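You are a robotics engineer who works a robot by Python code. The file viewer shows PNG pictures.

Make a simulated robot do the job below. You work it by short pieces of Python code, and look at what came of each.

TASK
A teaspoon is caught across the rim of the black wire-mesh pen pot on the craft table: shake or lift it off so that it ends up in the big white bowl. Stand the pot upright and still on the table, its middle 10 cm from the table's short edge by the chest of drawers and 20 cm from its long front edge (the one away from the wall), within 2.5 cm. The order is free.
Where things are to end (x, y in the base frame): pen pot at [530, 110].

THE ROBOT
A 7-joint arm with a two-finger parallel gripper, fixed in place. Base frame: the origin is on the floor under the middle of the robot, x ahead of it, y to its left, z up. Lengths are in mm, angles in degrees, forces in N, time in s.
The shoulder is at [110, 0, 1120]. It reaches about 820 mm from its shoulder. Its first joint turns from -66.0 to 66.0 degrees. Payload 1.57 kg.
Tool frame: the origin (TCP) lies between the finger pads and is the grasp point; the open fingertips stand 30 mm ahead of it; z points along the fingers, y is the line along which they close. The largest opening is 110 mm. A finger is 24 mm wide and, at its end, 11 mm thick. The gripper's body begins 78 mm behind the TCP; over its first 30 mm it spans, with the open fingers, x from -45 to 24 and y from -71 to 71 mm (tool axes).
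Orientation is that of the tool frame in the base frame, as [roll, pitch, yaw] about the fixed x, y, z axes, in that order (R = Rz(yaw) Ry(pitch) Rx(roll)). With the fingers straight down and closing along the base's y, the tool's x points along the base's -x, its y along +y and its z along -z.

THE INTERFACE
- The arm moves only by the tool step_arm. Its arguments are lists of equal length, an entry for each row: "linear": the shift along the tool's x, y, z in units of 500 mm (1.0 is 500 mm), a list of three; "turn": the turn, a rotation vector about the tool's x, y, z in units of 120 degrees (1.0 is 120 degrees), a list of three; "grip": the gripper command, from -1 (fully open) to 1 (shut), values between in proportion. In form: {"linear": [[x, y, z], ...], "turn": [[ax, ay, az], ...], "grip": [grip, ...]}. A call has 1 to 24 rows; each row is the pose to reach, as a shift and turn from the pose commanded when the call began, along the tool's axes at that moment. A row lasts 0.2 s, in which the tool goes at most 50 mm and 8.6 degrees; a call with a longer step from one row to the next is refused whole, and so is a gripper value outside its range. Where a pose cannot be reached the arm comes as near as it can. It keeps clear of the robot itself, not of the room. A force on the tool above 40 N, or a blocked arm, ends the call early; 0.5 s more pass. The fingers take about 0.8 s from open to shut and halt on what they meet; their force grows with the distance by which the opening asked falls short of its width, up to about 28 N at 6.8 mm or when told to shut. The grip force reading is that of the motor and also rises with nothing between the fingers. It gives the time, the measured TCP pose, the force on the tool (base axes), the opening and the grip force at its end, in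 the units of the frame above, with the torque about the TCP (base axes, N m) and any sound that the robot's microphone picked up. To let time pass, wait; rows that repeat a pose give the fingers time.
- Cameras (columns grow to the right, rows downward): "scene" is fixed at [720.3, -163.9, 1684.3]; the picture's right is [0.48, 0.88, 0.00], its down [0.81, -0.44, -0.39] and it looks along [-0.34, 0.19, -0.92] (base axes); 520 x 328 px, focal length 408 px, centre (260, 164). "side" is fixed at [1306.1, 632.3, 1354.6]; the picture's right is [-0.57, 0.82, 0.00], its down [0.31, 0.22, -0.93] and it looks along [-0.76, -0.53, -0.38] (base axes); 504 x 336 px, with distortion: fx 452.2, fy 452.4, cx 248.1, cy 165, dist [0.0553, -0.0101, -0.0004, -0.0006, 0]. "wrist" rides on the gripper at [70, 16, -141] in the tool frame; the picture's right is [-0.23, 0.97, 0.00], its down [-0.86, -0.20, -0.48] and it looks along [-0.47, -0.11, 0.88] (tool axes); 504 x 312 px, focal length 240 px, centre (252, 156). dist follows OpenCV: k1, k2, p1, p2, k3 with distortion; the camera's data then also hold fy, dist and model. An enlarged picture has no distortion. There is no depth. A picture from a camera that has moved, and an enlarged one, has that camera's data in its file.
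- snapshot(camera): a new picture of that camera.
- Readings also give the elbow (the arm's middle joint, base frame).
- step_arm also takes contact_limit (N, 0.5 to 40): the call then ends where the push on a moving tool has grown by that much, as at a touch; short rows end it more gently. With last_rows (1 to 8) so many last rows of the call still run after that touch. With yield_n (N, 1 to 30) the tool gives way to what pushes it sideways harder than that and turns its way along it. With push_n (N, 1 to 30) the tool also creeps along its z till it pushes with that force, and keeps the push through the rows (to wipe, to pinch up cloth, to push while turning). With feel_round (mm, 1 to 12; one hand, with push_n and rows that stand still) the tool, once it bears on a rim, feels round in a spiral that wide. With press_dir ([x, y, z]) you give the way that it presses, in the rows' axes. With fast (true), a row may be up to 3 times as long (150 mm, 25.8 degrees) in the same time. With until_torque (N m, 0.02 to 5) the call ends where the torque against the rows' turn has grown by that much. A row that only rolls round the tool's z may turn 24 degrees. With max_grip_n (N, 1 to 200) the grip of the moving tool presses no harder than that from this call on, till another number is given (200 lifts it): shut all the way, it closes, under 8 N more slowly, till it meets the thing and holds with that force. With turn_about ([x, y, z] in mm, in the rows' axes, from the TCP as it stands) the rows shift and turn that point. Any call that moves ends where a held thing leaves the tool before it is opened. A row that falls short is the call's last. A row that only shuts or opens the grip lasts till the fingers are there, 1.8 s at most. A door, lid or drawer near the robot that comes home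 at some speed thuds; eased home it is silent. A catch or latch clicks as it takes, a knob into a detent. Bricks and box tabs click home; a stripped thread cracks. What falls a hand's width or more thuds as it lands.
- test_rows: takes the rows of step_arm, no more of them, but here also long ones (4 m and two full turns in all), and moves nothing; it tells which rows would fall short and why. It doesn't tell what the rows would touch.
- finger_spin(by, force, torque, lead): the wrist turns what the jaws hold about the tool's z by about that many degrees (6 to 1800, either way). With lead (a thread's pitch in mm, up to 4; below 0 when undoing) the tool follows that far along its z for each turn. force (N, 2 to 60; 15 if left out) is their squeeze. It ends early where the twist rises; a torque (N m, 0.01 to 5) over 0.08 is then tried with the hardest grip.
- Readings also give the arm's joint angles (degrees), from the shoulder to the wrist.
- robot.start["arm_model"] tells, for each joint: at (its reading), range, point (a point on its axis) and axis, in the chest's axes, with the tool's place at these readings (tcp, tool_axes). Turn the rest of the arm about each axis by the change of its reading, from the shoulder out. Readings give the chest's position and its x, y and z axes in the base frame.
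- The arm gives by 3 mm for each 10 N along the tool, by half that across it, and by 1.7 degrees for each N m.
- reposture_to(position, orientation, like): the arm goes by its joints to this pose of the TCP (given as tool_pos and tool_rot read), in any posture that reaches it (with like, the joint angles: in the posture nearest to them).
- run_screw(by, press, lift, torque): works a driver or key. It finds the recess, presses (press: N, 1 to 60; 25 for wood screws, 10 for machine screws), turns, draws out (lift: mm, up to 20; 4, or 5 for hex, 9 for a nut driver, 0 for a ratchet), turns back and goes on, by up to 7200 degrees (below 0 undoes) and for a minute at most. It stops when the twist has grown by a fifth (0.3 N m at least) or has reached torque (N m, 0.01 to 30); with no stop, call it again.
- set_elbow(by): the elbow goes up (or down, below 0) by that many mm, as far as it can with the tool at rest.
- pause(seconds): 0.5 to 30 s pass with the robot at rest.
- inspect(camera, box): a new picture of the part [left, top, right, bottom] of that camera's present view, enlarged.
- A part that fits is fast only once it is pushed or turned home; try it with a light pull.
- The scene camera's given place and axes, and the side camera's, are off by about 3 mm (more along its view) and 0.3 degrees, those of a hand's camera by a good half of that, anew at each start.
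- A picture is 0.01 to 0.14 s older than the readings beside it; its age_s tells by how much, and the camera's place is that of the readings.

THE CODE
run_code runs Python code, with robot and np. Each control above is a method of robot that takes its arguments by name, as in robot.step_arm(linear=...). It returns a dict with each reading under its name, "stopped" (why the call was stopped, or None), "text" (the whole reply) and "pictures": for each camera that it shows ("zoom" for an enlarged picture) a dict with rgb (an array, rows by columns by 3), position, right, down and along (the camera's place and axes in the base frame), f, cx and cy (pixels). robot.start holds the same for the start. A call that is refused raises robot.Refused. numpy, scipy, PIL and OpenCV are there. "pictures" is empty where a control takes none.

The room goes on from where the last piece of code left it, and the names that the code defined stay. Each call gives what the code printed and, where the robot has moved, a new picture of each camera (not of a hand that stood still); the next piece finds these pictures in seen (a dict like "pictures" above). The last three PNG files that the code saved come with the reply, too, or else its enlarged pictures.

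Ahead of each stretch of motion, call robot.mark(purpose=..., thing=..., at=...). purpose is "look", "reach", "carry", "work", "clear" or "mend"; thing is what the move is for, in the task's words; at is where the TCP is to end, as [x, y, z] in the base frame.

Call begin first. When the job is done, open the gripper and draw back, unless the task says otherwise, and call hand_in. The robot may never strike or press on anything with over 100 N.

Request:
begin()

```text
The code runs in /workdir/runs/start0.
t: 0.0
tool_pos: [342.5, 261.6, 1066.1]
tool_rot: [-180.0, 0.0, -180.0]
contact_force: [0.4, -0.2, -0.4]
torque: [0.0, 0.01, 0.03]
grip_width: 110.2
grasp_force: 0.1
joint angles: [-49.5, 19.0, 8.5, 108.4, -3.5, 52.8, 59.6]
elbow: [194.8, 105.5, 1429.9]
chest position: [110.4, -0.1, 1121.0]
chest axes: [[1.0, 0.0, 0.0], [0.0, 1.0, 0.0], [0.0, 0.0, 1.0]]
at 0 s; pictures: scene, wrist, side
```

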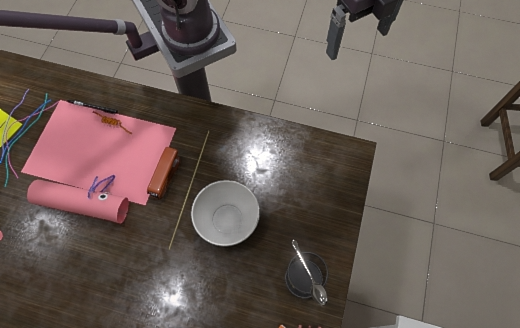

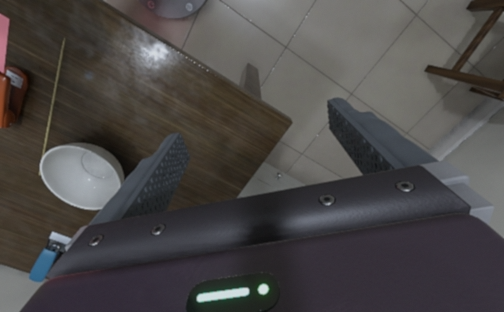

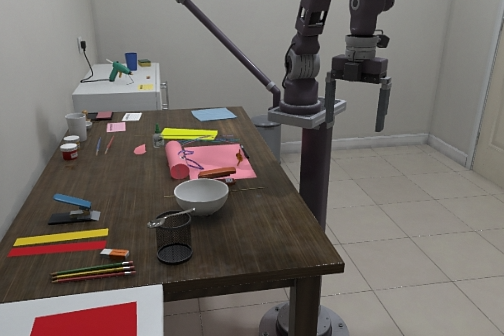

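```python
from PIL import Image
import json
print(robot.start.keys())
print(robot.start['arm_model'])
for k,v in robot.start['pictures'].items():
    print(k,{a:b for a,b in v.items() if a!='rgb'})
z1=robot.inspect(camera='scene',box=[265,225,355,315])['pictures']['zoom']
z2=robot.inspect(camera='side',box=[135,190,225,275])['pictures']['zoom']
z3=robot.inspect(camera='scene',box=[170,120,400,328])['pictures']['zoom']
for z in (z1,z2,z3): print(z['rgb'].shape,{a:b for a,b in z.items() if a!='rgb'})
```

```text
dict_keys(['stopped', 'text', 't', 'tool_pos', 'tool_rot', 'contact_force', 'torque', 'grip_width', 'grasp_force', 'joint angles', 'elbow', 'chest position', 'chest axes', 'pictures', 'arm_model'])
{'at': [-49.46, 19.03, 8.53, 108.4, -3.48, 52.81, 59.64], 'range': [[-64.0, 64.0], [-84.0, 118.0], [-147.0, 147.0], [2.0, 147.0], [-164.0, 164.0], [-115.0, 115.0], [-172.0, 172.0]], 'point': [[0.0, 0.0, -114.0], [0.0, 0.0, 0.0], [21.4, 25.0, 95.4], [84.6, 105.1, 309.3], [125.6, 171.9, 283.6], [232.4, 262.3, 183.5], [232.4, 262.3, 119.5]], 'axis': [[0.0, 0.0, -1.0], [-0.76, 0.6499, 0.0], [0.2119, 0.2478, 0.9453], [-0.8427, 0.5362, 0.0483], [0.4027, 0.6874, -0.6044], [-0.8628, 0.5055, -0.0001], [0.0001, 0.0, -1.0]], 'slides': [False, False, False, False, False, False, False], 'tcp': [232.4, 262.3, -53.5], 'tool_axes': [[-1.0, 0.0, -0.0001], [0.0, 1.0, 0.0], [0.0001, 0.0, -1.0]]}
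scene {'position': array([ 720.3, -163.9, 1684.3]), 'right': array([0.4816, 0.8764, 0.    ]), 'down': array([ 0.8059, -0.4429, -0.3929]), 'along': array([-0.3444,  0.1893, -0.9196]), 'f': 407.8, 'cx': 260.0, 'cy': 164.0, 'age_s': 0.042}
wrist {'position': array([ 271.9,  279.6, 1208.5]), 'right': array([ 2.266e-01,  9.740e-01, -4.000e-04]), 'down': array([ 0.8553, -0.1988,  0.4785]), 'along': array([ 0.4659, -0.1087, -0.8781]), 'f': 240.4, 'cx': 252.0, 'cy': 156.0, 'age_s': 0.039}
side {'position': array([1306.1,  632.3, 1354.6]), 'right': array([-0.5696,  0.8219,  0.    ]), 'down': array([ 0.312 ,  0.2162, -0.9251]), 'along': array([-0.7604, -0.5269, -0.3796]), 'f': 452.2, 'cx': 248.1, 'cy': 165.0, 'fy': 452.4, 'dist': array([ 0.0553, -0.0101, -0.0004, -0.0006,  0.    ]), 'model': 'radial', 'age_s': 0.046}
(328, 520, 3) {'position': array([ 720.3, -163.9, 1684.3]), 'right': array([0.4816, 0.8764, 0.    ]), 'down': array([ 0.8059, -0.4429, -0.3929]), 'along': array([-0.3444,  0.1893, -0.9196]), 'f': 1486.3, 'cx': 77.8, 'cy': -222.3, 'age_s': 0.042}
(332, 504, 3) {'position': array([1306.1,  632.3, 1354.6]), 'right': array([-0.5696,  0.8219,  0.    ]), 'down': array([ 0.312 ,  0.2162, -0.9251]), 'along': array([-0.7604, -0.5269, -0.3796]), 'f': 1771.6, 'cx': 517.7, 'cy': -97.8, 'age_s': 0.046}
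(328, 520, 3) {'position': array([ 720.3, -163.9, 1684.3]), 'right': array([0.4816, 0.8764, 0.    ]), 'down': array([ 0.8059, -0.4429, -0.3929]), 'along': array([-0.3444,  0.1893, -0.9196]), 'f': 643.1, 'cx': 220.6, 'cy': 69.4, 'age_s': 0.042}
at 0 s; pictures: 002_zoom.png, 003_zoom.png, 004_zoom.png
```

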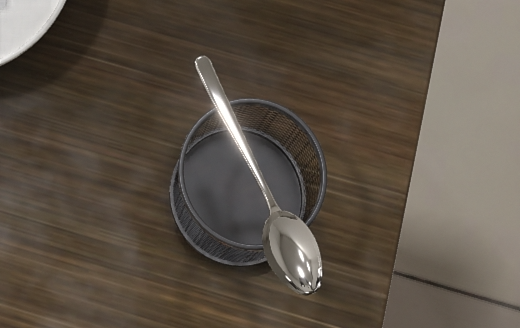

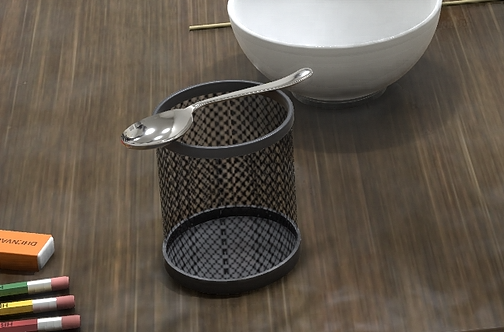

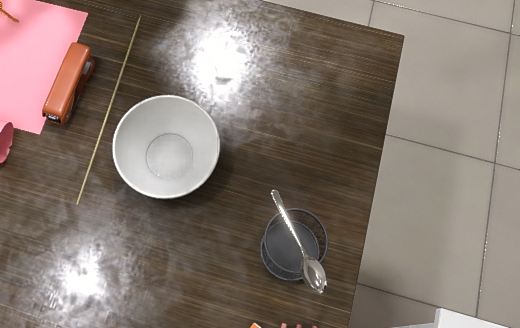

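```python
import cv2
def ray(p,u,v):
    if 'dist' in p and p['dist'] is not None:
        K=np.array([[p['f'],0,p['cx']],[0,p.get('fy',p['f']),p['cy']],[0,0,1]])
        x,y=cv2.undistortPoints(np.array([[[u,v]]],float),K,np.array(p['dist']))[0,0]
    else:
        x=(u-p['cx'])/p['f'];y=(v-p['cy'])/p['f']
    d=p['along']+x*p['right']+y*p['down']
    return np.array(p['position'],float),d/np.linalg.norm(d)
def onz(p,u,v,z):
    o,d=ray(p,u,v);return o+d*(z-o[2])/d[2]
def tri(*obs):
    A=np.zeros((3,3));b=np.zeros(3);rs=[ray(*o) for o in obs]
    for o,d in rs:
        M=np.eye(3)-np.outer(d,d);A+=M;b+=M@o
    X=np.linalg.solve(A,b)
    return X,[round(float(np.linalg.norm(np.cross(X-o,d))),1) for o,d in rs]
def proj(p,X):
    X=np.atleast_2d(X)-p['position']
    z=X@p['along'];x=X@p['right']/z;y=X@p['down']/z
    if 'dist' in p and p['dist'] is not None:
        k1,k2,p1,p2,k3=p['dist'];r2=x*x+y*y;s=1+k1*r2+k2*r2*r2
        x,y=x*s+2*p1*x*y+p2*(r2+2*x*x),y*s+p1*(r2+2*y*y)+2*p2*x*y
    return np.stack([p['cx']+p['f']*x,p['cy']+p.get('fy',p['f'])*y],1)
np.set_printoptions(precision=1,suppress=True)
S=robot.start['pictures']['scene'];D=robot.start['pictures']['side'];W=robot.start['pictures']['wrist']
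print('corner',tri((z3,404,35),(D,344,263),(W,291,121)))
print('handle end',tri((z1,200,57),(z2,312,71)))
print('spoon tip',tri((z1,312,293),(z2,123,140)))
za=robot.inspect(camera='scene',box=[268,235,348,310])['pictures']['zoom']
zb=robot.inspect(camera='side',box=[135,200,210,240])['pictures']['zoom']
zc=robot.inspect(camera='side',box=[160,170,244,226])['pictures']['zoom']
zd=robot.inspect(camera='scene',box=[175,175,275,252])['pictures']['zoom']
def big(p,n,s=2):
    Image.fromarray(p['rgb']).resize((p['rgb'].shape[1]*s,p['rgb'].shape[0]*s),Image.LANCZOS).save(n)
big(za,'a.png');big(zb,'b.png');big(zc,'c.png')
```

```text
corner (array([458. , 315.8, 750.2]), [2.7, 3.3, 3.5])
handle end (array([591.7, -14.6, 851.8]), [0.0, 0.0])
spoon tip (array([729.6, -29.6, 864.5]), [1.1, 1.1])
at 0 s; pictures: a.png, b.png, c.png
```

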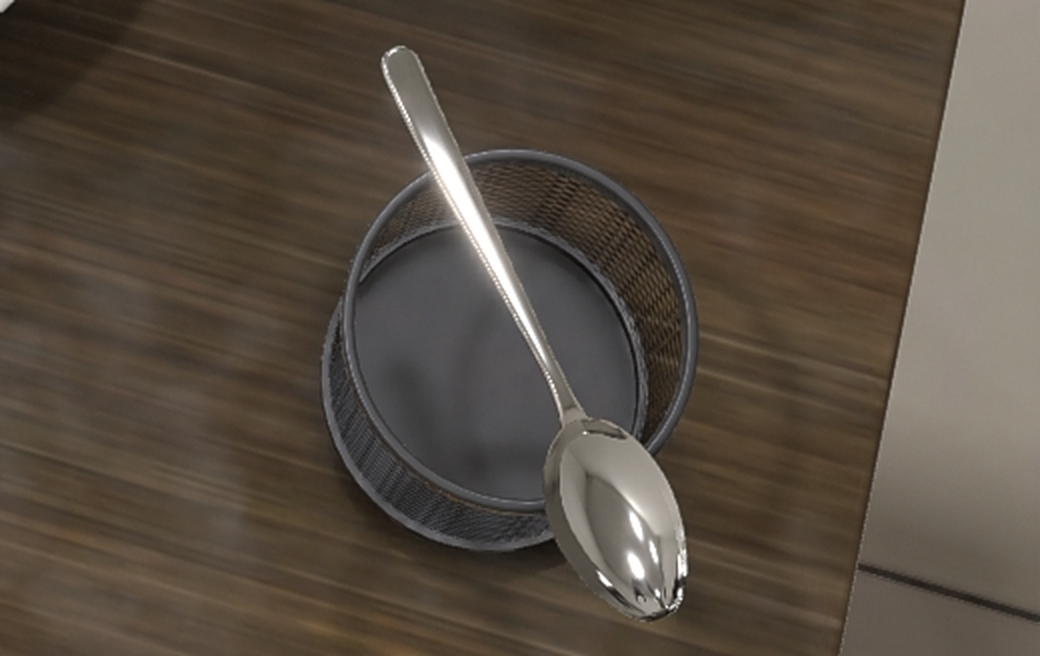

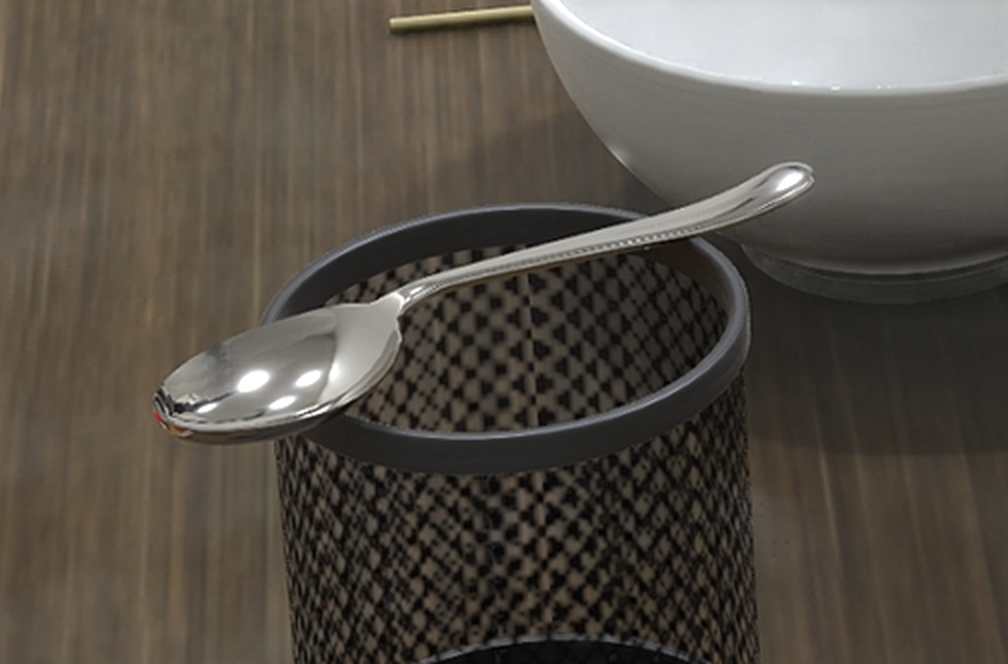

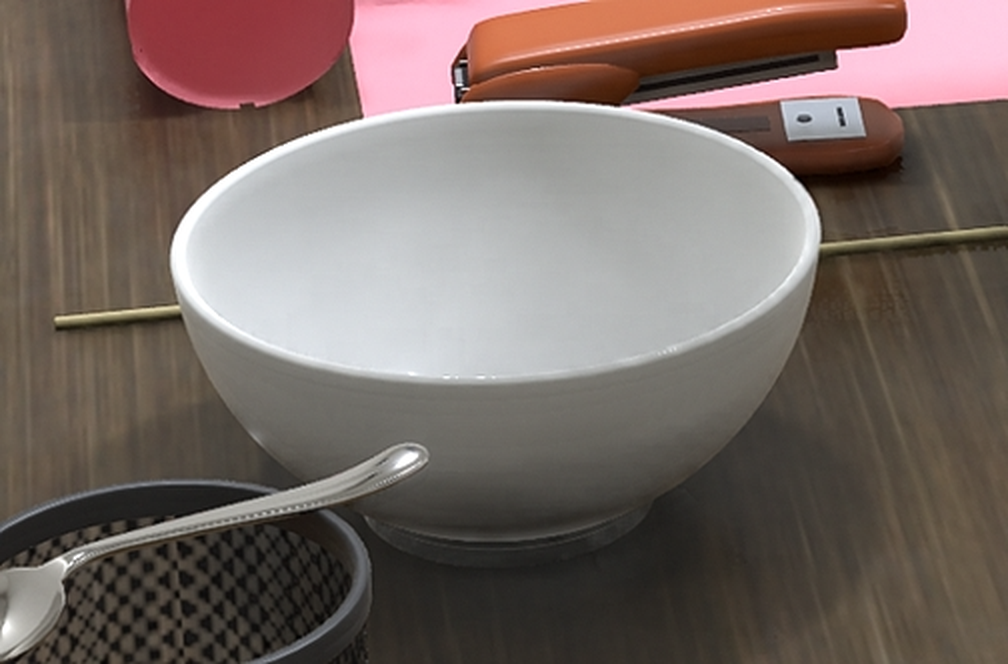

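```python
from scipy.optimize import least_squares
def fitc(obs,x0):
    def res(x):
        r=[]
        for p,pts in obs:
            for u,v in pts:
                P=onz(p,u,v,x[2]);r.append(np.linalg.norm(P[:2]-x[:2])-x[3])
        return r
    s=least_squares(res,x0);return s.x,np.array(s.fun)
h=lambda L:[(u/2,v/2) for u,v in L]
print('pot rim',fitc([(za,h([(520,156),(600,179),(665,240),(692,330),(672,420),(520,505),(440,487),(375,425),(348,330),(365,250),(410,191)])),(zb,h([(520,208),(420,222),(330,258),(272,310),(400,432),(480,437),(600,418),(700,368),(740,300),(715,250),(620,213)]))],[660,-10,850,40]))
print('bowl rim',fitc([(z3,[(166,96),(220,146),(166,198),(113,148),(204,110),(204,183),(128,183),(129,111)]),(zc,h([(172,260),(230,170),(350,118),(520,101),(700,127),(790,175),(820,235),(780,305),(640,365),(470,381),(300,362),(205,315)]))],[450,-130,820,75]))
print('table edges')
for uv in [(404,35),(350,328),(262,1)]: print(onz(z3,*uv,750))
for uv in [(0,51),(100,74),(376,142)]: print(onz(S,*uv,750))
for uv in [(344,263),(163,283),(241,106)]: print(onz(D,*uv,750))
print('spoon')
print(tri((za,396/2,47/2),(zb,812/2,172/2)))
print(tri((za,573/2,415/2),(zb,390/2,305/2)))
print(tri((za,660/2,618/2),(zb,155/2,410/2)))
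for uv in [(396,47),(420,110),(450,175),(485,240),(520,305),(550,365),(573,415),(660,618)]:
    P=onz(za,uv[0]/2,uv[1]/2,852);print(P,proj(zb,P)*2)
print('pot base',[onz(za,u/2,v/2,755) for u,v in [(322,370),(370,495),(490,550)]])
big(zd,'a.png')
```

```text
pot rim (array([660.9, -22.2, 852.1,  39.3]), array([ 0. ,  0.2,  0.5, -0.1, -0.4, -0.9,  0.3,  0.3, -0.2, -0.3,  0. ,
       -0.4, -0.1, -0. ,  0.6,  0.4,  0.4, -0.1, -0.6, -0.3,  0.6,  0.2]))
bowl rim (array([ 462.1, -107.3,  824.2,   74.3]), array([-1.5, -0.4, -0.9, -0.2, -1.6,  0.2, -1.1, -0. , -0.7,  0.5,  2.7,
        0.7, -0.6, -0.8,  0.1,  2.1,  2.1, -0.2,  0.2, -0.6]))
table edges
[460.2 317.4 750. ]
[786.7  -1.3 750. ]
[295.5 147.8 750. ]
[-287.8 -448.2  750. ]
[ -77.5 -227.6  750. ]
[459.4 317.1 750. ]
[456.9 312.1 750. ]
[747.1  22.8 750. ]
[-542.4 -693.   750. ]
spoon
(array([591.9, -14.1, 852.2]), [0.3, 0.3])
(array([684.1, -24.2, 864.6]), [0.8, 0.8])
(array([729.9, -30.4, 864.5]), [1.2, 1.2])
[591.6 -13.9 852. ] [[815.8 172.4]]
[607.1 -16.5 852. ] [[746.1 202.4]]
[623.3 -18.1 852. ] [[676.  236.5]]
[640.  -18.7 852. ] [[607.6 273.8]]
[656.3 -19.3 852. ] [[538.5 311.5]]
[671.  -20.3 852. ] [[473.3 345.2]]
[682.8 -21.5 852. ] [[417.6 372.3]]
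[729.  -27.6 852. ] [[186.2 479.7]]
pot base [array([638.5, -54.8, 755. ]), array([670.5, -59.6, 755. ]), array([696.2, -40.1, 755. ])]
at 0 s; pictures: a.png
```

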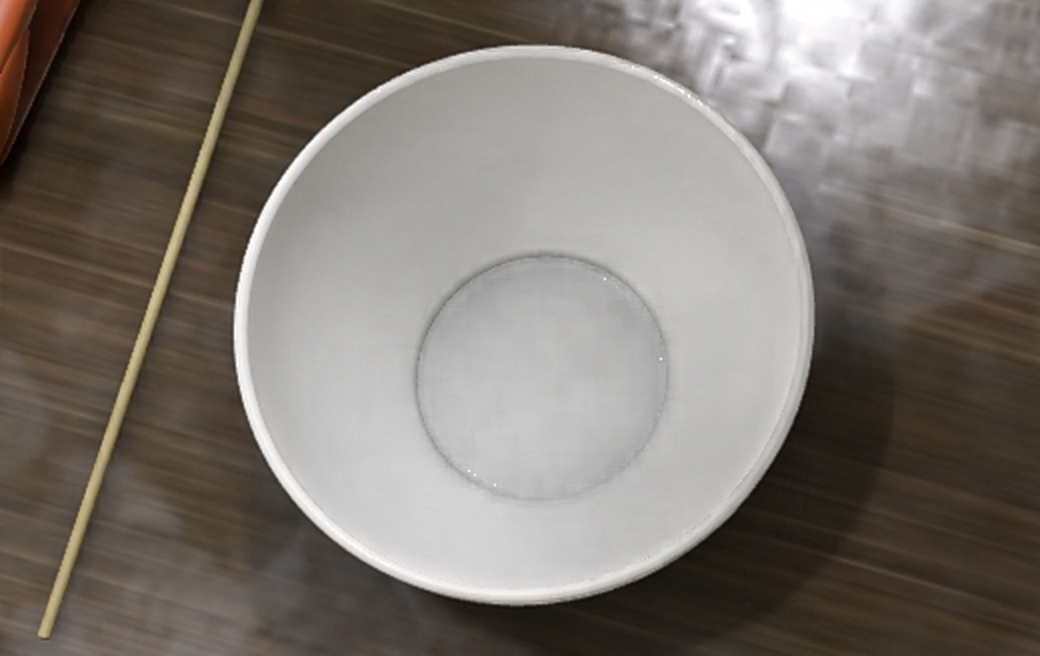

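```python
from scipy.spatial.transform import Rotation as Rot, Slerp
g1=robot.inspect(camera='side',box=[310,45,410,140])['pictures']['zoom'];big(g1,'a.png')
g2=robot.inspect(camera='scene',box=[315,0,410,62])['pictures']['zoom'];big(g2,'b.png')
big(W,'c.png')
R0=np.array([[-1,0,0],[0,1,0],[0,0,-1.]])
def ori(yaw=0,lean=0):
    # lean>0: fingers point away from the robot
    return Rot.from_euler('z',yaw,degrees=True).as_matrix()@Rot.from_euler('y',-lean,degrees=True).as_matrix()@R0
def Rof(r): return Rot.from_euler('xyz',r['tool_rot'],degrees=True).as_matrix()
cmd={'p':np.array(robot.start['tool_pos'],float),'R':Rof(robot.start),'g':-1.0}
gw=lambda w:1-w/55.
def rows(P,Rs,G):
    lin=[(cmd['R'].T@(p-cmd['p'])/500).tolist() for p in P]
    tr=[(Rot.from_matrix(cmd['R'].T@R).as_rotvec(degrees=True)/120).tolist() for R in Rs]
    return dict(linear=lin,turn=tr,grip=[float(g) for g in G])
from math import comb
def path(ctrl,R1=None,g1=None,n=12,rspan=(0,1),gspan=(0,1)):
    C=[cmd['p']]+[np.array(c,float) for c in ctrl];k=len(C)-1
    R1=cmd['R'] if R1 is None else R1;g1=cmd['g'] if g1 is None else g1
    sl=Slerp([0,1],Rot.from_matrix([cmd['R'],R1]))
    P=[];Rs=[];G=[]
    e=lambda t:0.5-0.5*np.cos(np.pi*np.clip(t,0,1))
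    for i in range(1,n+1):
        t=i/n;s=e(t)
        P.append(sum(comb(k,j)*s**j*(1-s)**(k-j)*C[j] for j in range(k+1)))
        Rs.append(sl(e((t-rspan[0])/(rspan[1]-rspan[0]))).as_matrix())
        G.append(cmd['g']+(g1-cmd['g'])*np.clip((t-gspan[0])/(gspan[1]-gspan[0]),0,1))
    return P,Rs,G
def run(P,Rs,G,**kw):
    r=robot.step_arm(**rows(P,Rs,G),**kw)
    if r['stopped']:
        cmd.update(p=np.array(r['tool_pos'],float),R=Rof(r),g=G[-1])
    else: cmd.update(p=P[-1],R=Rs[-1],g=G[-1])
    print(r['text']);print('cmd',cmd['p'])
    return r
# handle line
cl=np.array([(400,300),(430,285),(500,265),(600,240),(680,222),(740,203),(795,178),(815,170)])/2
H=[]
for uv in [(402,62),(420,110),(450,175),(485,240),(520,305),(550,365)]:
    zs=np.arange(840,880,0.1);q=proj(zb,np.array([onz(za,uv[0]/2,uv[1]/2,z) for z in zs]))
    z=zs[np.argmin(abs(q[:,1]-np.interp(q[:,0],cl[:,0],cl[:,1])))];H.append(onz(za,uv[0]/2,uv[1]/2,z))
H=np.array(H);print(H,np.degrees(np.arctan(np.polyfit(H[:,0],H[:,1],1)[0])))
Rg=ori(-6.5,11);hp=np.array([655,-21,862.5]);pg=hp-23*Rg[:,2];pre=pg-45*Rg[:,2]
print(pg,pre)
pl=path([[560,60,1040],pre-50*Rg[:,2],pre],Rg,gw(28),n=18)
print(max(np.linalg.norm(np.diff(pl[0],axis=0),axis=1)))
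print(robot.test_rows(**rows(*pl))['text'])
```

```text
[[595.4 -14.5 852.6]
 [607.1 -16.6 852.4]
 [623.6 -18.6 854.5]
 [640.6 -19.8 858.4]
 [657.1 -21.  861.8]
 [671.7 -22.4 864.4]] -5.600387194281102
[650.6 -20.5 885.1] [642.1 -19.5 929.3]
47.727227291440194
every row is in reach
at 0 s; pictures: scene, wrist, side, a.png, b.png, c.png
```

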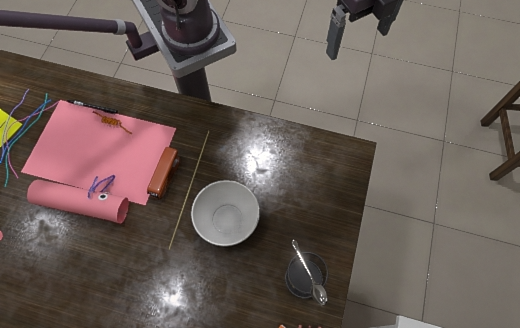

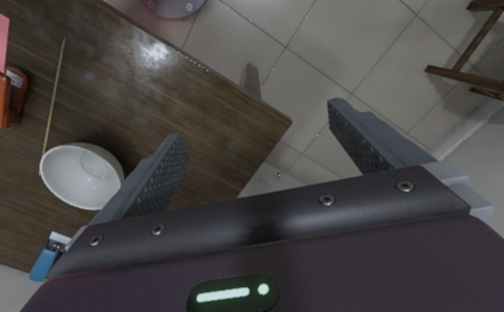

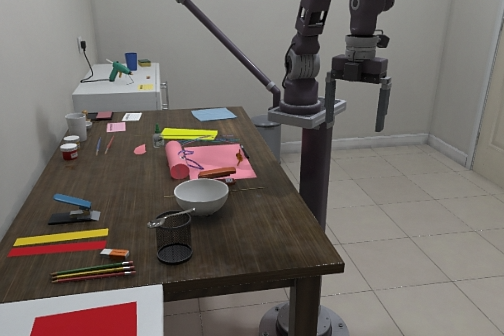

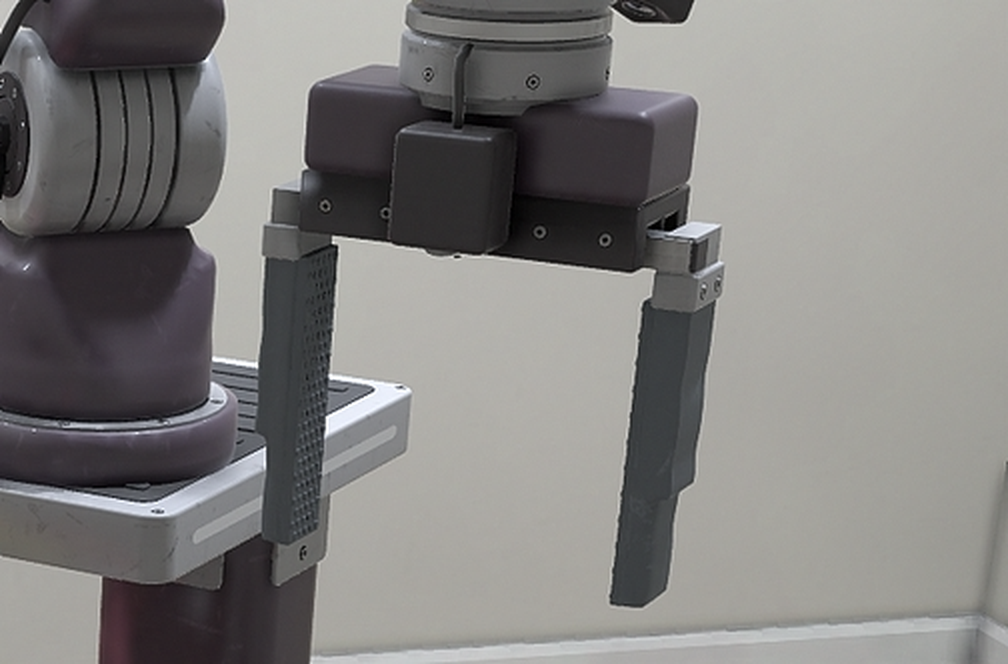

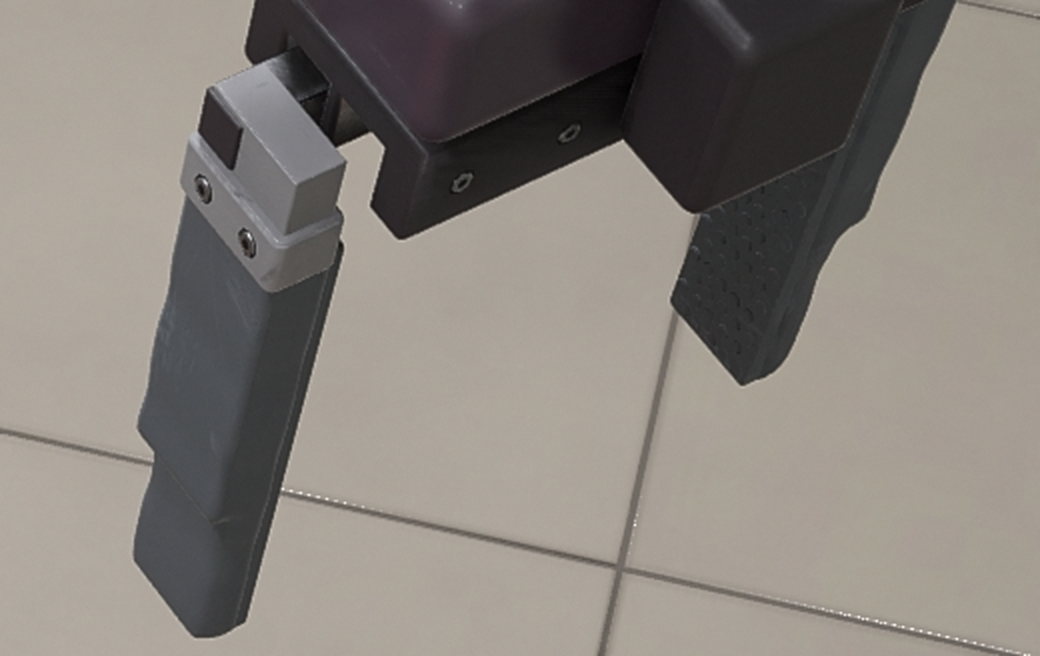

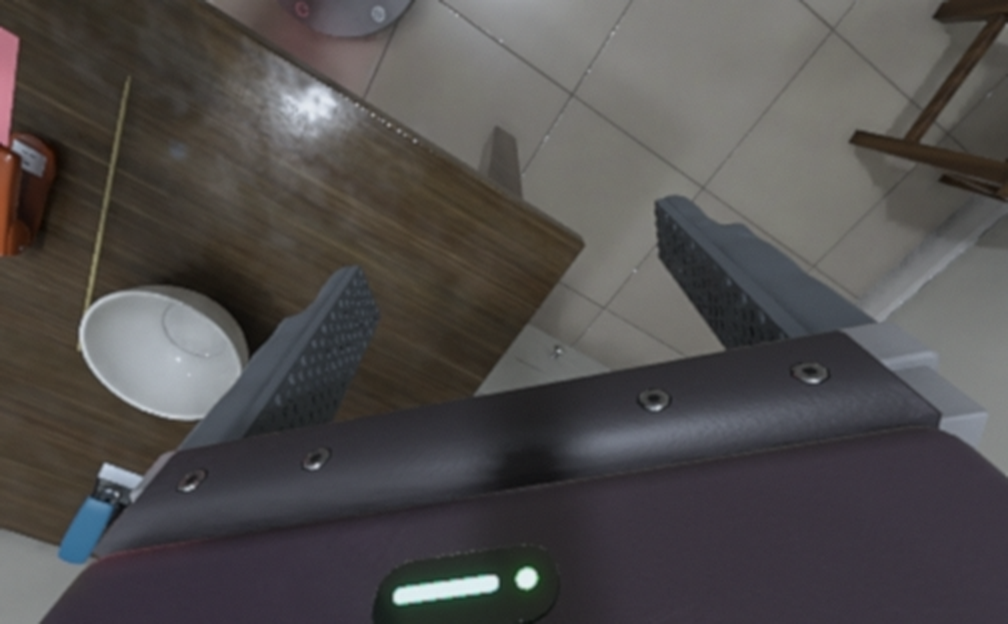

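```python
Rg=ori(-5,11);hp=np.array([657,-21,862.]);pg=hp-23*Rg[:,2];pre=pg-40*Rg[:,2]
robot.mark(purpose='reach',thing='teaspoon',at=pg.tolist())
r=run(*path([[520,90,1050],pre-60*Rg[:,2],pre],Rg,gw(28),n=18,gspan=(0.1,0.7)))
def tips(r,w=None):
    R=Rof(r);p=np.array(r['tool_pos']);w=r['grip_width'] if w is None else w
    return np.array([p+R@np.array([sx*12,sy*w/2,30]) for sy in(-1,1) for sx in(-1,1)])
def over(p,pts,n,s=2):
    im=cv2.resize(p['rgb'],None,fx=s,fy=s,interpolation=cv2.INTER_CUBIC).copy()
    for X,c in pts:
        for q in proj(p,X): cv2.circle(im,(int(round(q[0]*s)),int(round(q[1]*s))),2,c,-1)
    Image.fromarray(im).save(n)
circ=lambda c,rad,n=24:np.array([[c[0]+rad*np.cos(a),c[1]+rad*np.sin(a),c[2]] for a in np.linspace(0,2*np.pi,n,endpoint=False)])
w1=robot.inspect(camera='wrist',box=[175,60,335,160])['pictures']['zoom']
s1=robot.inspect(camera='side',box=[125,175,225,242])['pictures']['zoom']
ov=[(tips(r),(255,0,0)),(H,(0,255,0)),(circ([660.9,-22.2,852.1],39.3),(0,255,255))]
over(w1,ov,'a.png');over(s1,ov,'b.png')
```

```text
t: 4.0
tool_pos: [645.3, -19.7, 925.1]
tool_rot: [-179.9, 10.9, 174.8]
contact_force: [1.0, 0.2, -1.1]
torque: [-0.03, 0.01, 0.0]
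grip_width: 28.1
grasp_force: 0.1
joint angles: [-2.3, 53.4, 2.6, 78.8, -6.3, 37.2, 13.5]
elbow: [396.2, 12.0, 1298.1]
joints allow a turn about the tool's z of: [190.0, -230.0]
chest position: [110.4, -0.1, 1121.0]
chest axes: [[1.0, 0.0, 0.0], [0.0, 1.0, 0.0], [0.0, 0.0, 1.0]]
cmd [645.  -20.  923.8]
at 4 s; pictures: scene, wrist, side, a.png, b.png
```

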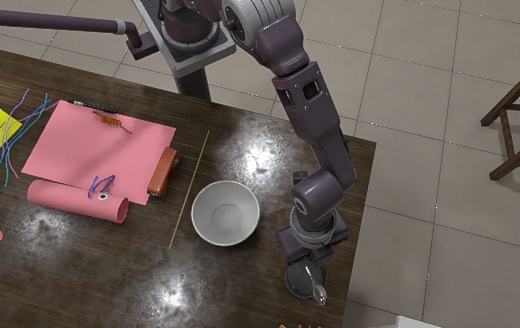

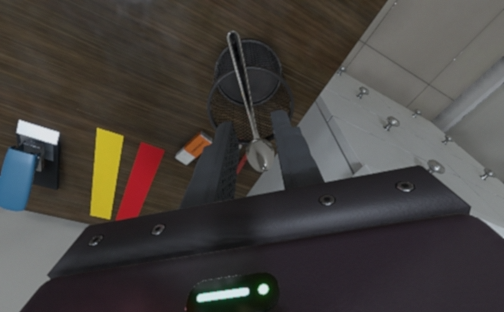

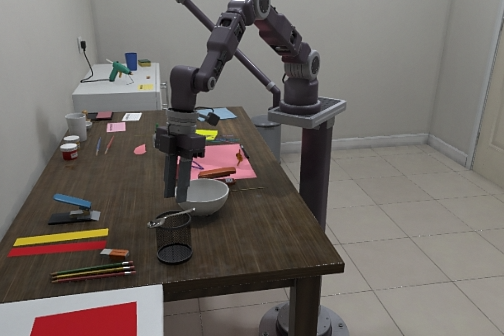

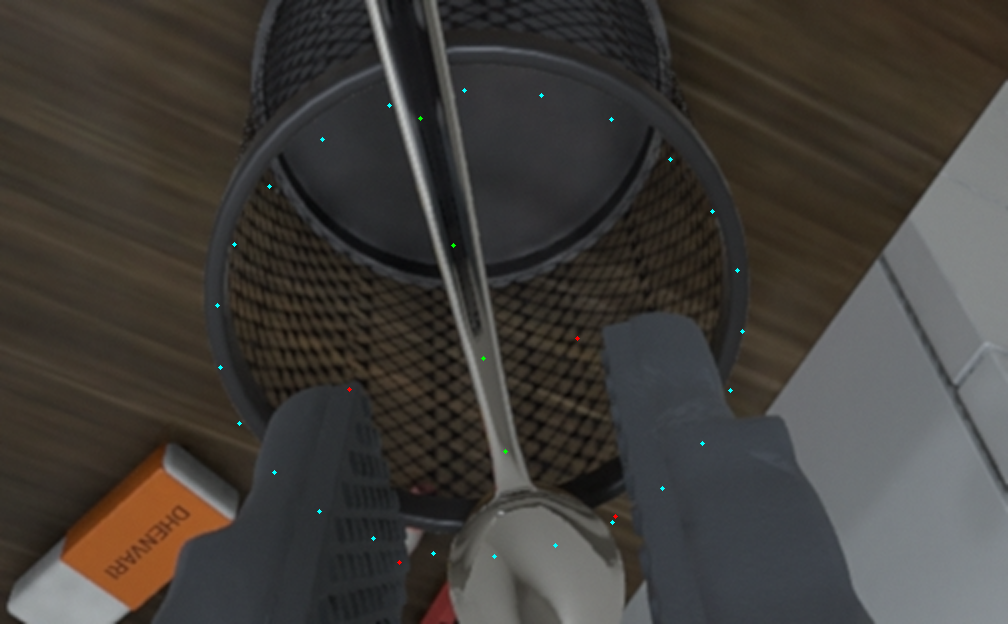

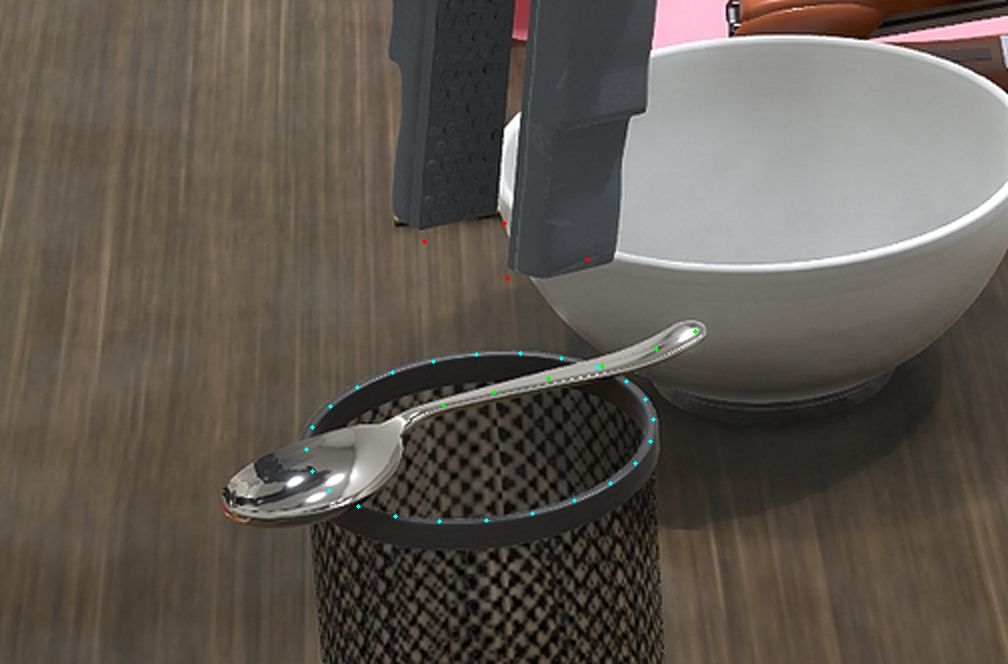

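```python
wr=h([(500,52),(600,75),(680,130),(728,210),(738,290),(724,370),(600,492),(430,520),(250,420),(216,320),(222,230),(262,148),(320,95),(370,68)])
sr=h([(520,208),(420,222),(330,258),(272,310),(400,432),(480,437),(600,418),(700,368),(740,300),(715,250),(620,213)])
print(fitc([(w1,wr),(zb,sr)],[660,-20,850,40]))
print('neck',tri((w1,513/2,487/2),(zb,390/2,305/2)))
w0=seen['wrist']
print('end',tri((w0,232.5,31),(zb,812/2,172/2)),'tip',tri((w0,263,172),(zb,155/2,410/2)))
print(tips(r))
print(tri((w1,355/2,386/2),(s1,497/2,213/2)),tri((w1,603/2,326/2),(s1,592/2,254/2)))
print(w1['position'], np.array(r['tool_pos'])+Rof(r)@[70,16,-141])
for uv,z in [((420,118),853),((453,245),857),((483,358),860),((506,451),863)]:
    P=onz(w1,uv[0]/2,uv[1]/2,z);print(P,Rof(r).T@(P-r['tool_pos']))
for uv in [(355,386),(603,326)]:
    o,d=ray(w1,uv[0]/2,uv[1]/2);o=Rof(r).T@(o-r['tool_pos']);d=Rof(r).T@d
    print('tip in tool',o+d*(30-o[2])/d[2])
```

```text
(array([657.2, -22.7, 850.3,  39.5]), array([ 1. ,  1.6,  1.8,  1.5,  0.7,  0.8, -1.5, -2.5, -1.5, -1.8, -1. ,
        0.1,  0.7,  1.1, -0.2,  1.1,  1.9,  3. ,  1.3,  0.5, -1.1, -2.7,
       -2.7, -1.4, -0.7]))
neck (array([681.6, -25.4, 861.8]), [2.0, 2.0])
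end (array([589.3, -14.5, 850.6]), [1.7, 1.7]) tip (array([727.4, -32.4, 861.1]), [2.2, 2.2])
[[661.4 -35.3 897.9]
 [637.9 -33.2 893.4]
 [664.   -7.3 897.9]
 [640.5  -5.2 893.3]]
(array([637.9, -33.3, 895.3]), [1.6, 1.6]) (array([639.9,  -2.7, 894.7]), [1.1, 1.1])
[ 550.9    5.6 1050.3] [ 551.8    5.1 1050.3]
[624.2 -18.8 853. ] [34.3 -0.9 66.8]
[641.3 -20.1 857. ] [16.7 -0.6 66.1]
[658.1 -21.3 860. ] [-0.4 -0.3 66.4]
[672.6 -22.6 863. ] [-15.2  -0.3  66.2]
tip in tool [ 12.2 -13.2  30. ]
tip in tool [12.8 17.3 30. ]
at 4 s; pictures: none, as the robot has not moved
```

```python
pg=cmd['p']+Rg@np.array([2,-2,42.5])
robot.mark(purpose='reach',thing='teaspoon',at=pg.tolist())
P,Rs,G=path([pg],n=6)
P+=[pg];Rs+=[Rg];G+=[1.0]
r=run(P,Rs,G,max_grip_n=20)
w2=robot.inspect(camera='wrist',box=[150,30,350,200])['pictures']['zoom']
s2=robot.inspect(camera='side',box=[125,180,225,247])['pictures']['zoom']
big(w2,'a.png');big(s2,'b.png')
```

```text
t: 7.3
tool_pos: [651.7, -21.4, 881.8]
tool_rot: [-179.9, 10.8, 174.8]
contact_force: [0.7, 0.0, 0.1]
torque: [-0.02, 0.01, -0.01]
grip_width: 5.4
grasp_force: 16.4
joint angles: [-2.1, 59.1, 2.4, 76.9, -6.7, 33.5, 13.5]
elbow: [413.2, 13.6, 1268.3]
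joints allow a turn about the tool's z of: [200.0, -230.0]
chest position: [110.4, -0.1, 1121.0]
chest axes: [[1.0, 0.0, 0.0], [0.0, 1.0, 0.0], [0.0, 0.0, 1.0]]
cmd [651.  -22.5 881.7]
at 7 s; pictures: scene, wrist, side, a.png, b.png
```

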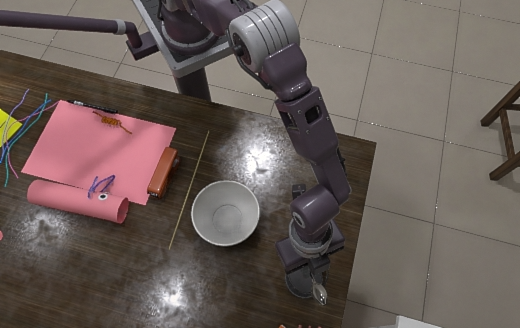

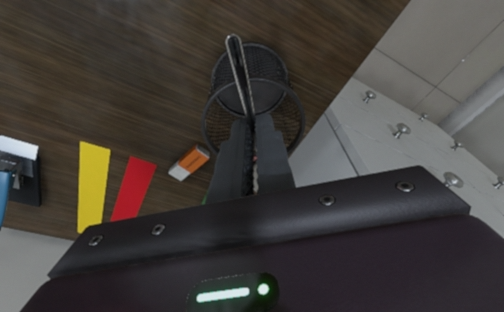

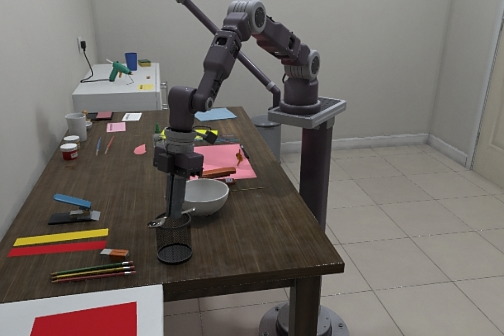

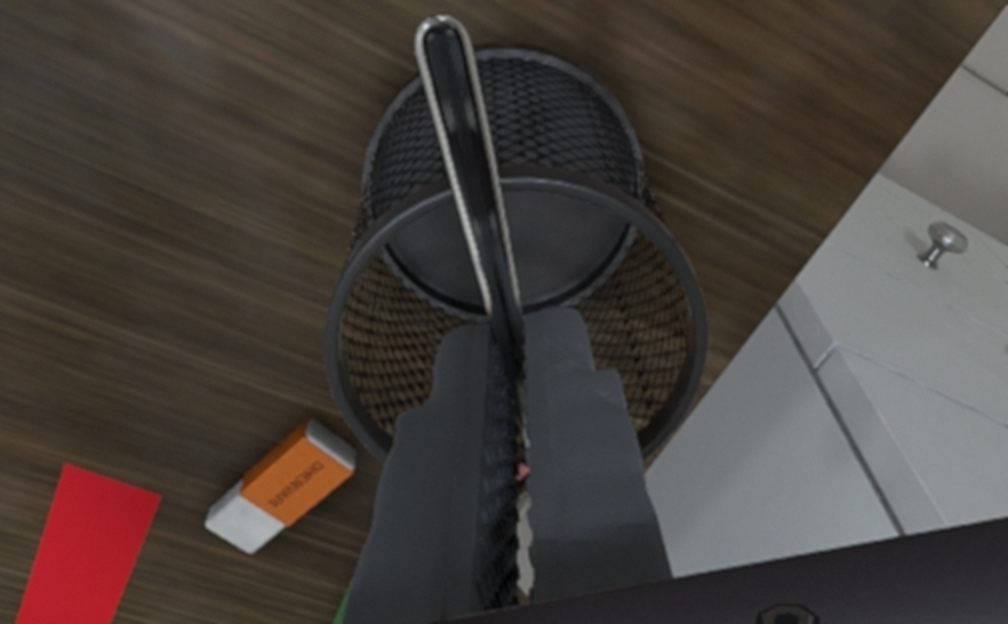

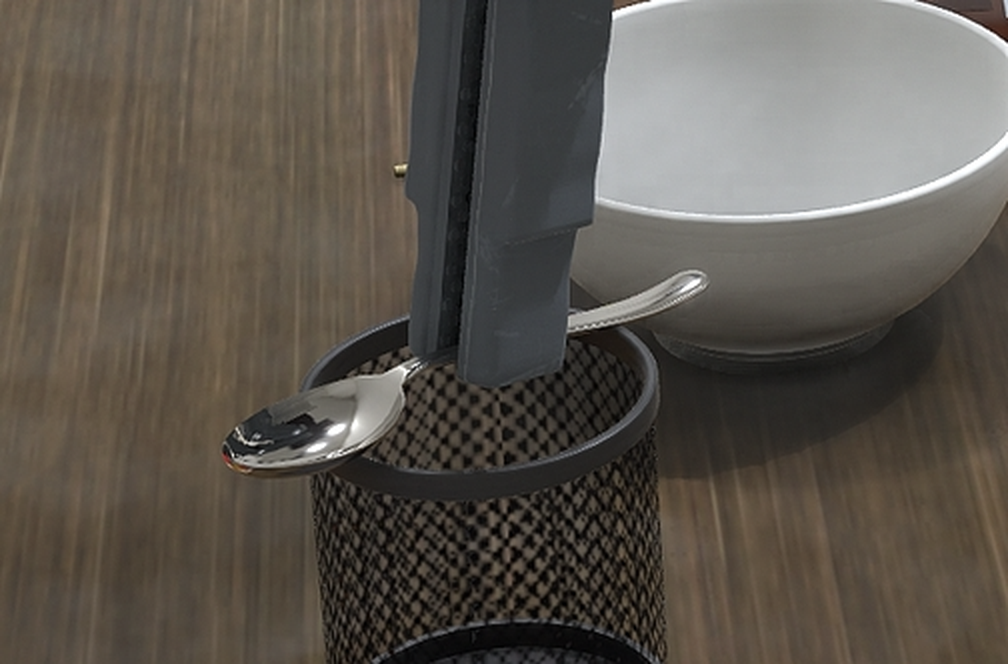

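```python
Rm=Rof(r);pm=np.array(r['tool_pos'])
sp={k:Rm.T@(np.array(v)-pm) for k,v in dict(end=(589.3,-14.5,850.6),tip=(727.4,-31.5,861.5),belly=(704,-28,850.)).items()}
print(sp)
for z in (750,755,760,765,770): print(onz(zd,542/2,376/2,z))
print(fitc([(zd,h([(530,45),(235,330),(520,604),(815,320),(320,130),(730,130),(725,522),(320,525)])),(zc,h([(172,260),(230,170),(350,118),(520,101),(700,127),(790,175),(820,235),(780,305),(640,365),(470,381),(300,362),(205,315)]))],[450,-130,820,75]))
robot.mark(purpose='carry',thing='teaspoon',at=[447,-107,828])
r=run(*path([cmd['p']+[0,0,25]],n=5))
s2=robot.inspect(camera='side',box=[120,180,240,270])['pictures']['zoom'];big(s2,'b.png')
```

```text
{'end': array([67.5,  1.2, 18.9]), 'tip': array([-71.1,  -3.1,  34.2]), 'belly': array([-45.8,  -1.8,  41.1])}
[ 457.4 -106.5  750. ]
[ 458.8 -106.8  755. ]
[ 460.2 -107.1  760. ]
[ 461.6 -107.4  765. ]
[ 463.  -107.7  770. ]
(array([ 461.7, -107.7,  823.9,   74.5]), array([-0.5, -0.4, -0.2,  0. ,  0.2, -2.1,  0.2, -1. , -0.8,  0.3,  2.6,
        0.6, -0.7, -0.9, -0. ,  1.9,  1.9, -0.4,  0.1, -0.7]))
t: 8.6
tool_pos: [651.7, -22.4, 908.2]
tool_rot: [-179.9, 10.8, 174.8]
contact_force: [0.0, -0.7, -0.9]
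torque: [0.01, 0.02, -0.03]
grip_width: 5.4
grasp_force: 17.0
joint angles: [-1.8, 56.3, 2.7, 76.8, -6.6, 36.4, 13.2]
elbow: [403.5, 9.1, 1283.5]
joints allow a turn about the tool's z of: [190.0, -230.0]
chest position: [110.4, -0.1, 1121.0]
chest axes: [[1.0, 0.0, 0.0], [0.0, 1.0, 0.0], [0.0, 0.0, 1.0]]
cmd [651.  -22.5 906.7]
at 9 s; pictures: scene, wrist, side, b.png
```

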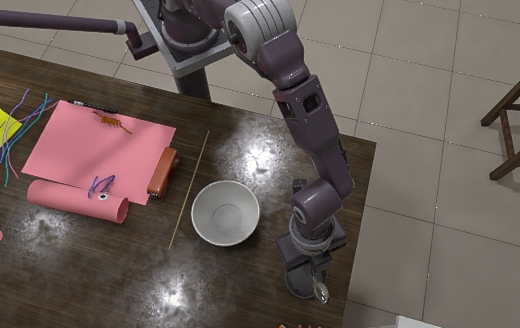

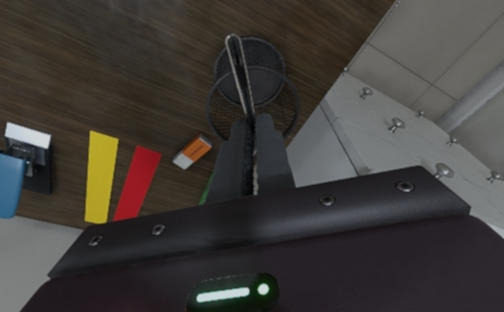

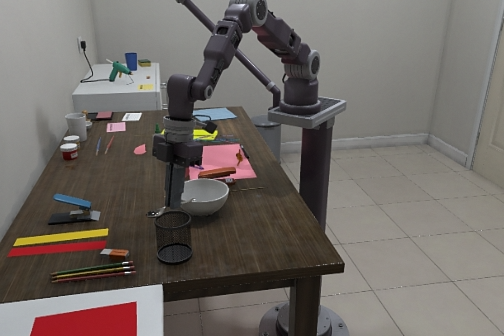

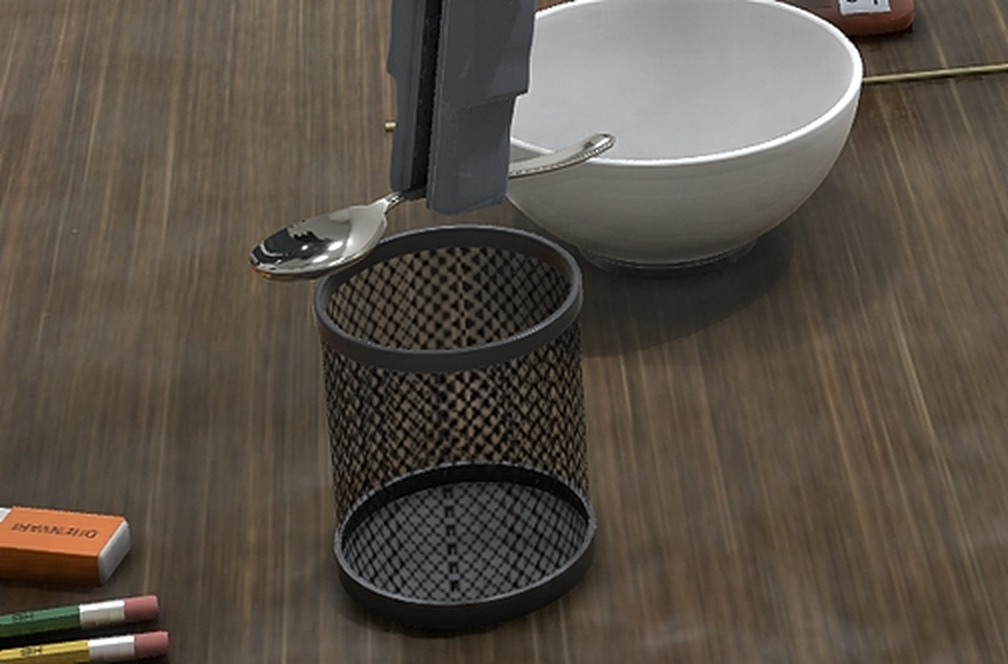

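```python
B=np.array([459.5,-108,822.]);yaw=-8
Rb=ori(yaw,-21);dv=np.array([np.cos(np.radians(yaw)),np.sin(np.radians(yaw)),0])
tipT=np.array([B[0],B[1],769])+43*dv+Rb[:,1]*-2
pb=tipT-Rb@sp['tip'];print(pb,{k:pb+Rb@v-B for k,v in sp.items()})
ab=pb+[0,0,25]
pl=path([[600,-60,945],ab+[0,0,80],ab],Rb,n=16,rspan=(0.15,0.9))
ok=True
for p,R in zip(pl[0],pl[1]):
    for k,v in sp.items():
        q=p+R@v
        if np.linalg.norm(q[:2]-[658,-22])<65 and q[2]<868: ok=False;print(k,q)
t=robot.test_rows(**rows(*pl))['text'];print(t)
if ok and 'every row' in t:
    robot.mark(purpose='carry',thing='teaspoon',at=pb.tolist())
    r=run(*pl)
    w3=robot.inspect(camera='wrist',box=[120,20,380,200])['pictures']['zoom']
    s3=robot.inspect(camera='side',box=[155,160,255,227])['pictures']['zoom']
    ov=[(tips(r),(255,0,0)),(np.array([r['tool_pos']+Rof(r)@v for v in sp.values()]),(0,255,0)),(circ(B,74.5),(0,255,255))]
    over(w3,ov,'a.png');over(s3,ov,'b.png')
```

```text
[ 448.6 -105.3  826.5] {'end': array([-79.8,  13.6,  11. ]), 'tip': array([ 42.3,  -8. , -53. ]), 'belly': array([ 16.6,  -3. , -50.3])}
every row is in reach
t: 12.1
tool_pos: [448.7, -102.8, 851.1]
tool_rot: [180.0, -20.9, 171.9]
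contact_force: [-0.2, -1.2, 0.2]
torque: [-0.02, -0.03, -0.05]
grip_width: 5.4
grasp_force: 16.7
joint angles: [11.3, 57.4, 3.3, 95.6, -4.2, 48.0, 2.4]
elbow: [401.8, -56.8, 1282.4]
joints allow a turn about the tool's z of: [220.0, -230.0]
chest position: [110.4, -0.1, 1121.0]
chest axes: [[1.0, 0.0, 0.0], [0.0, 1.0, 0.0], [0.0, 0.0, 1.0]]
cmd [ 448.6 -105.3  851.5]
at 12 s; pictures: scene, wrist, side, a.png, b.png
```

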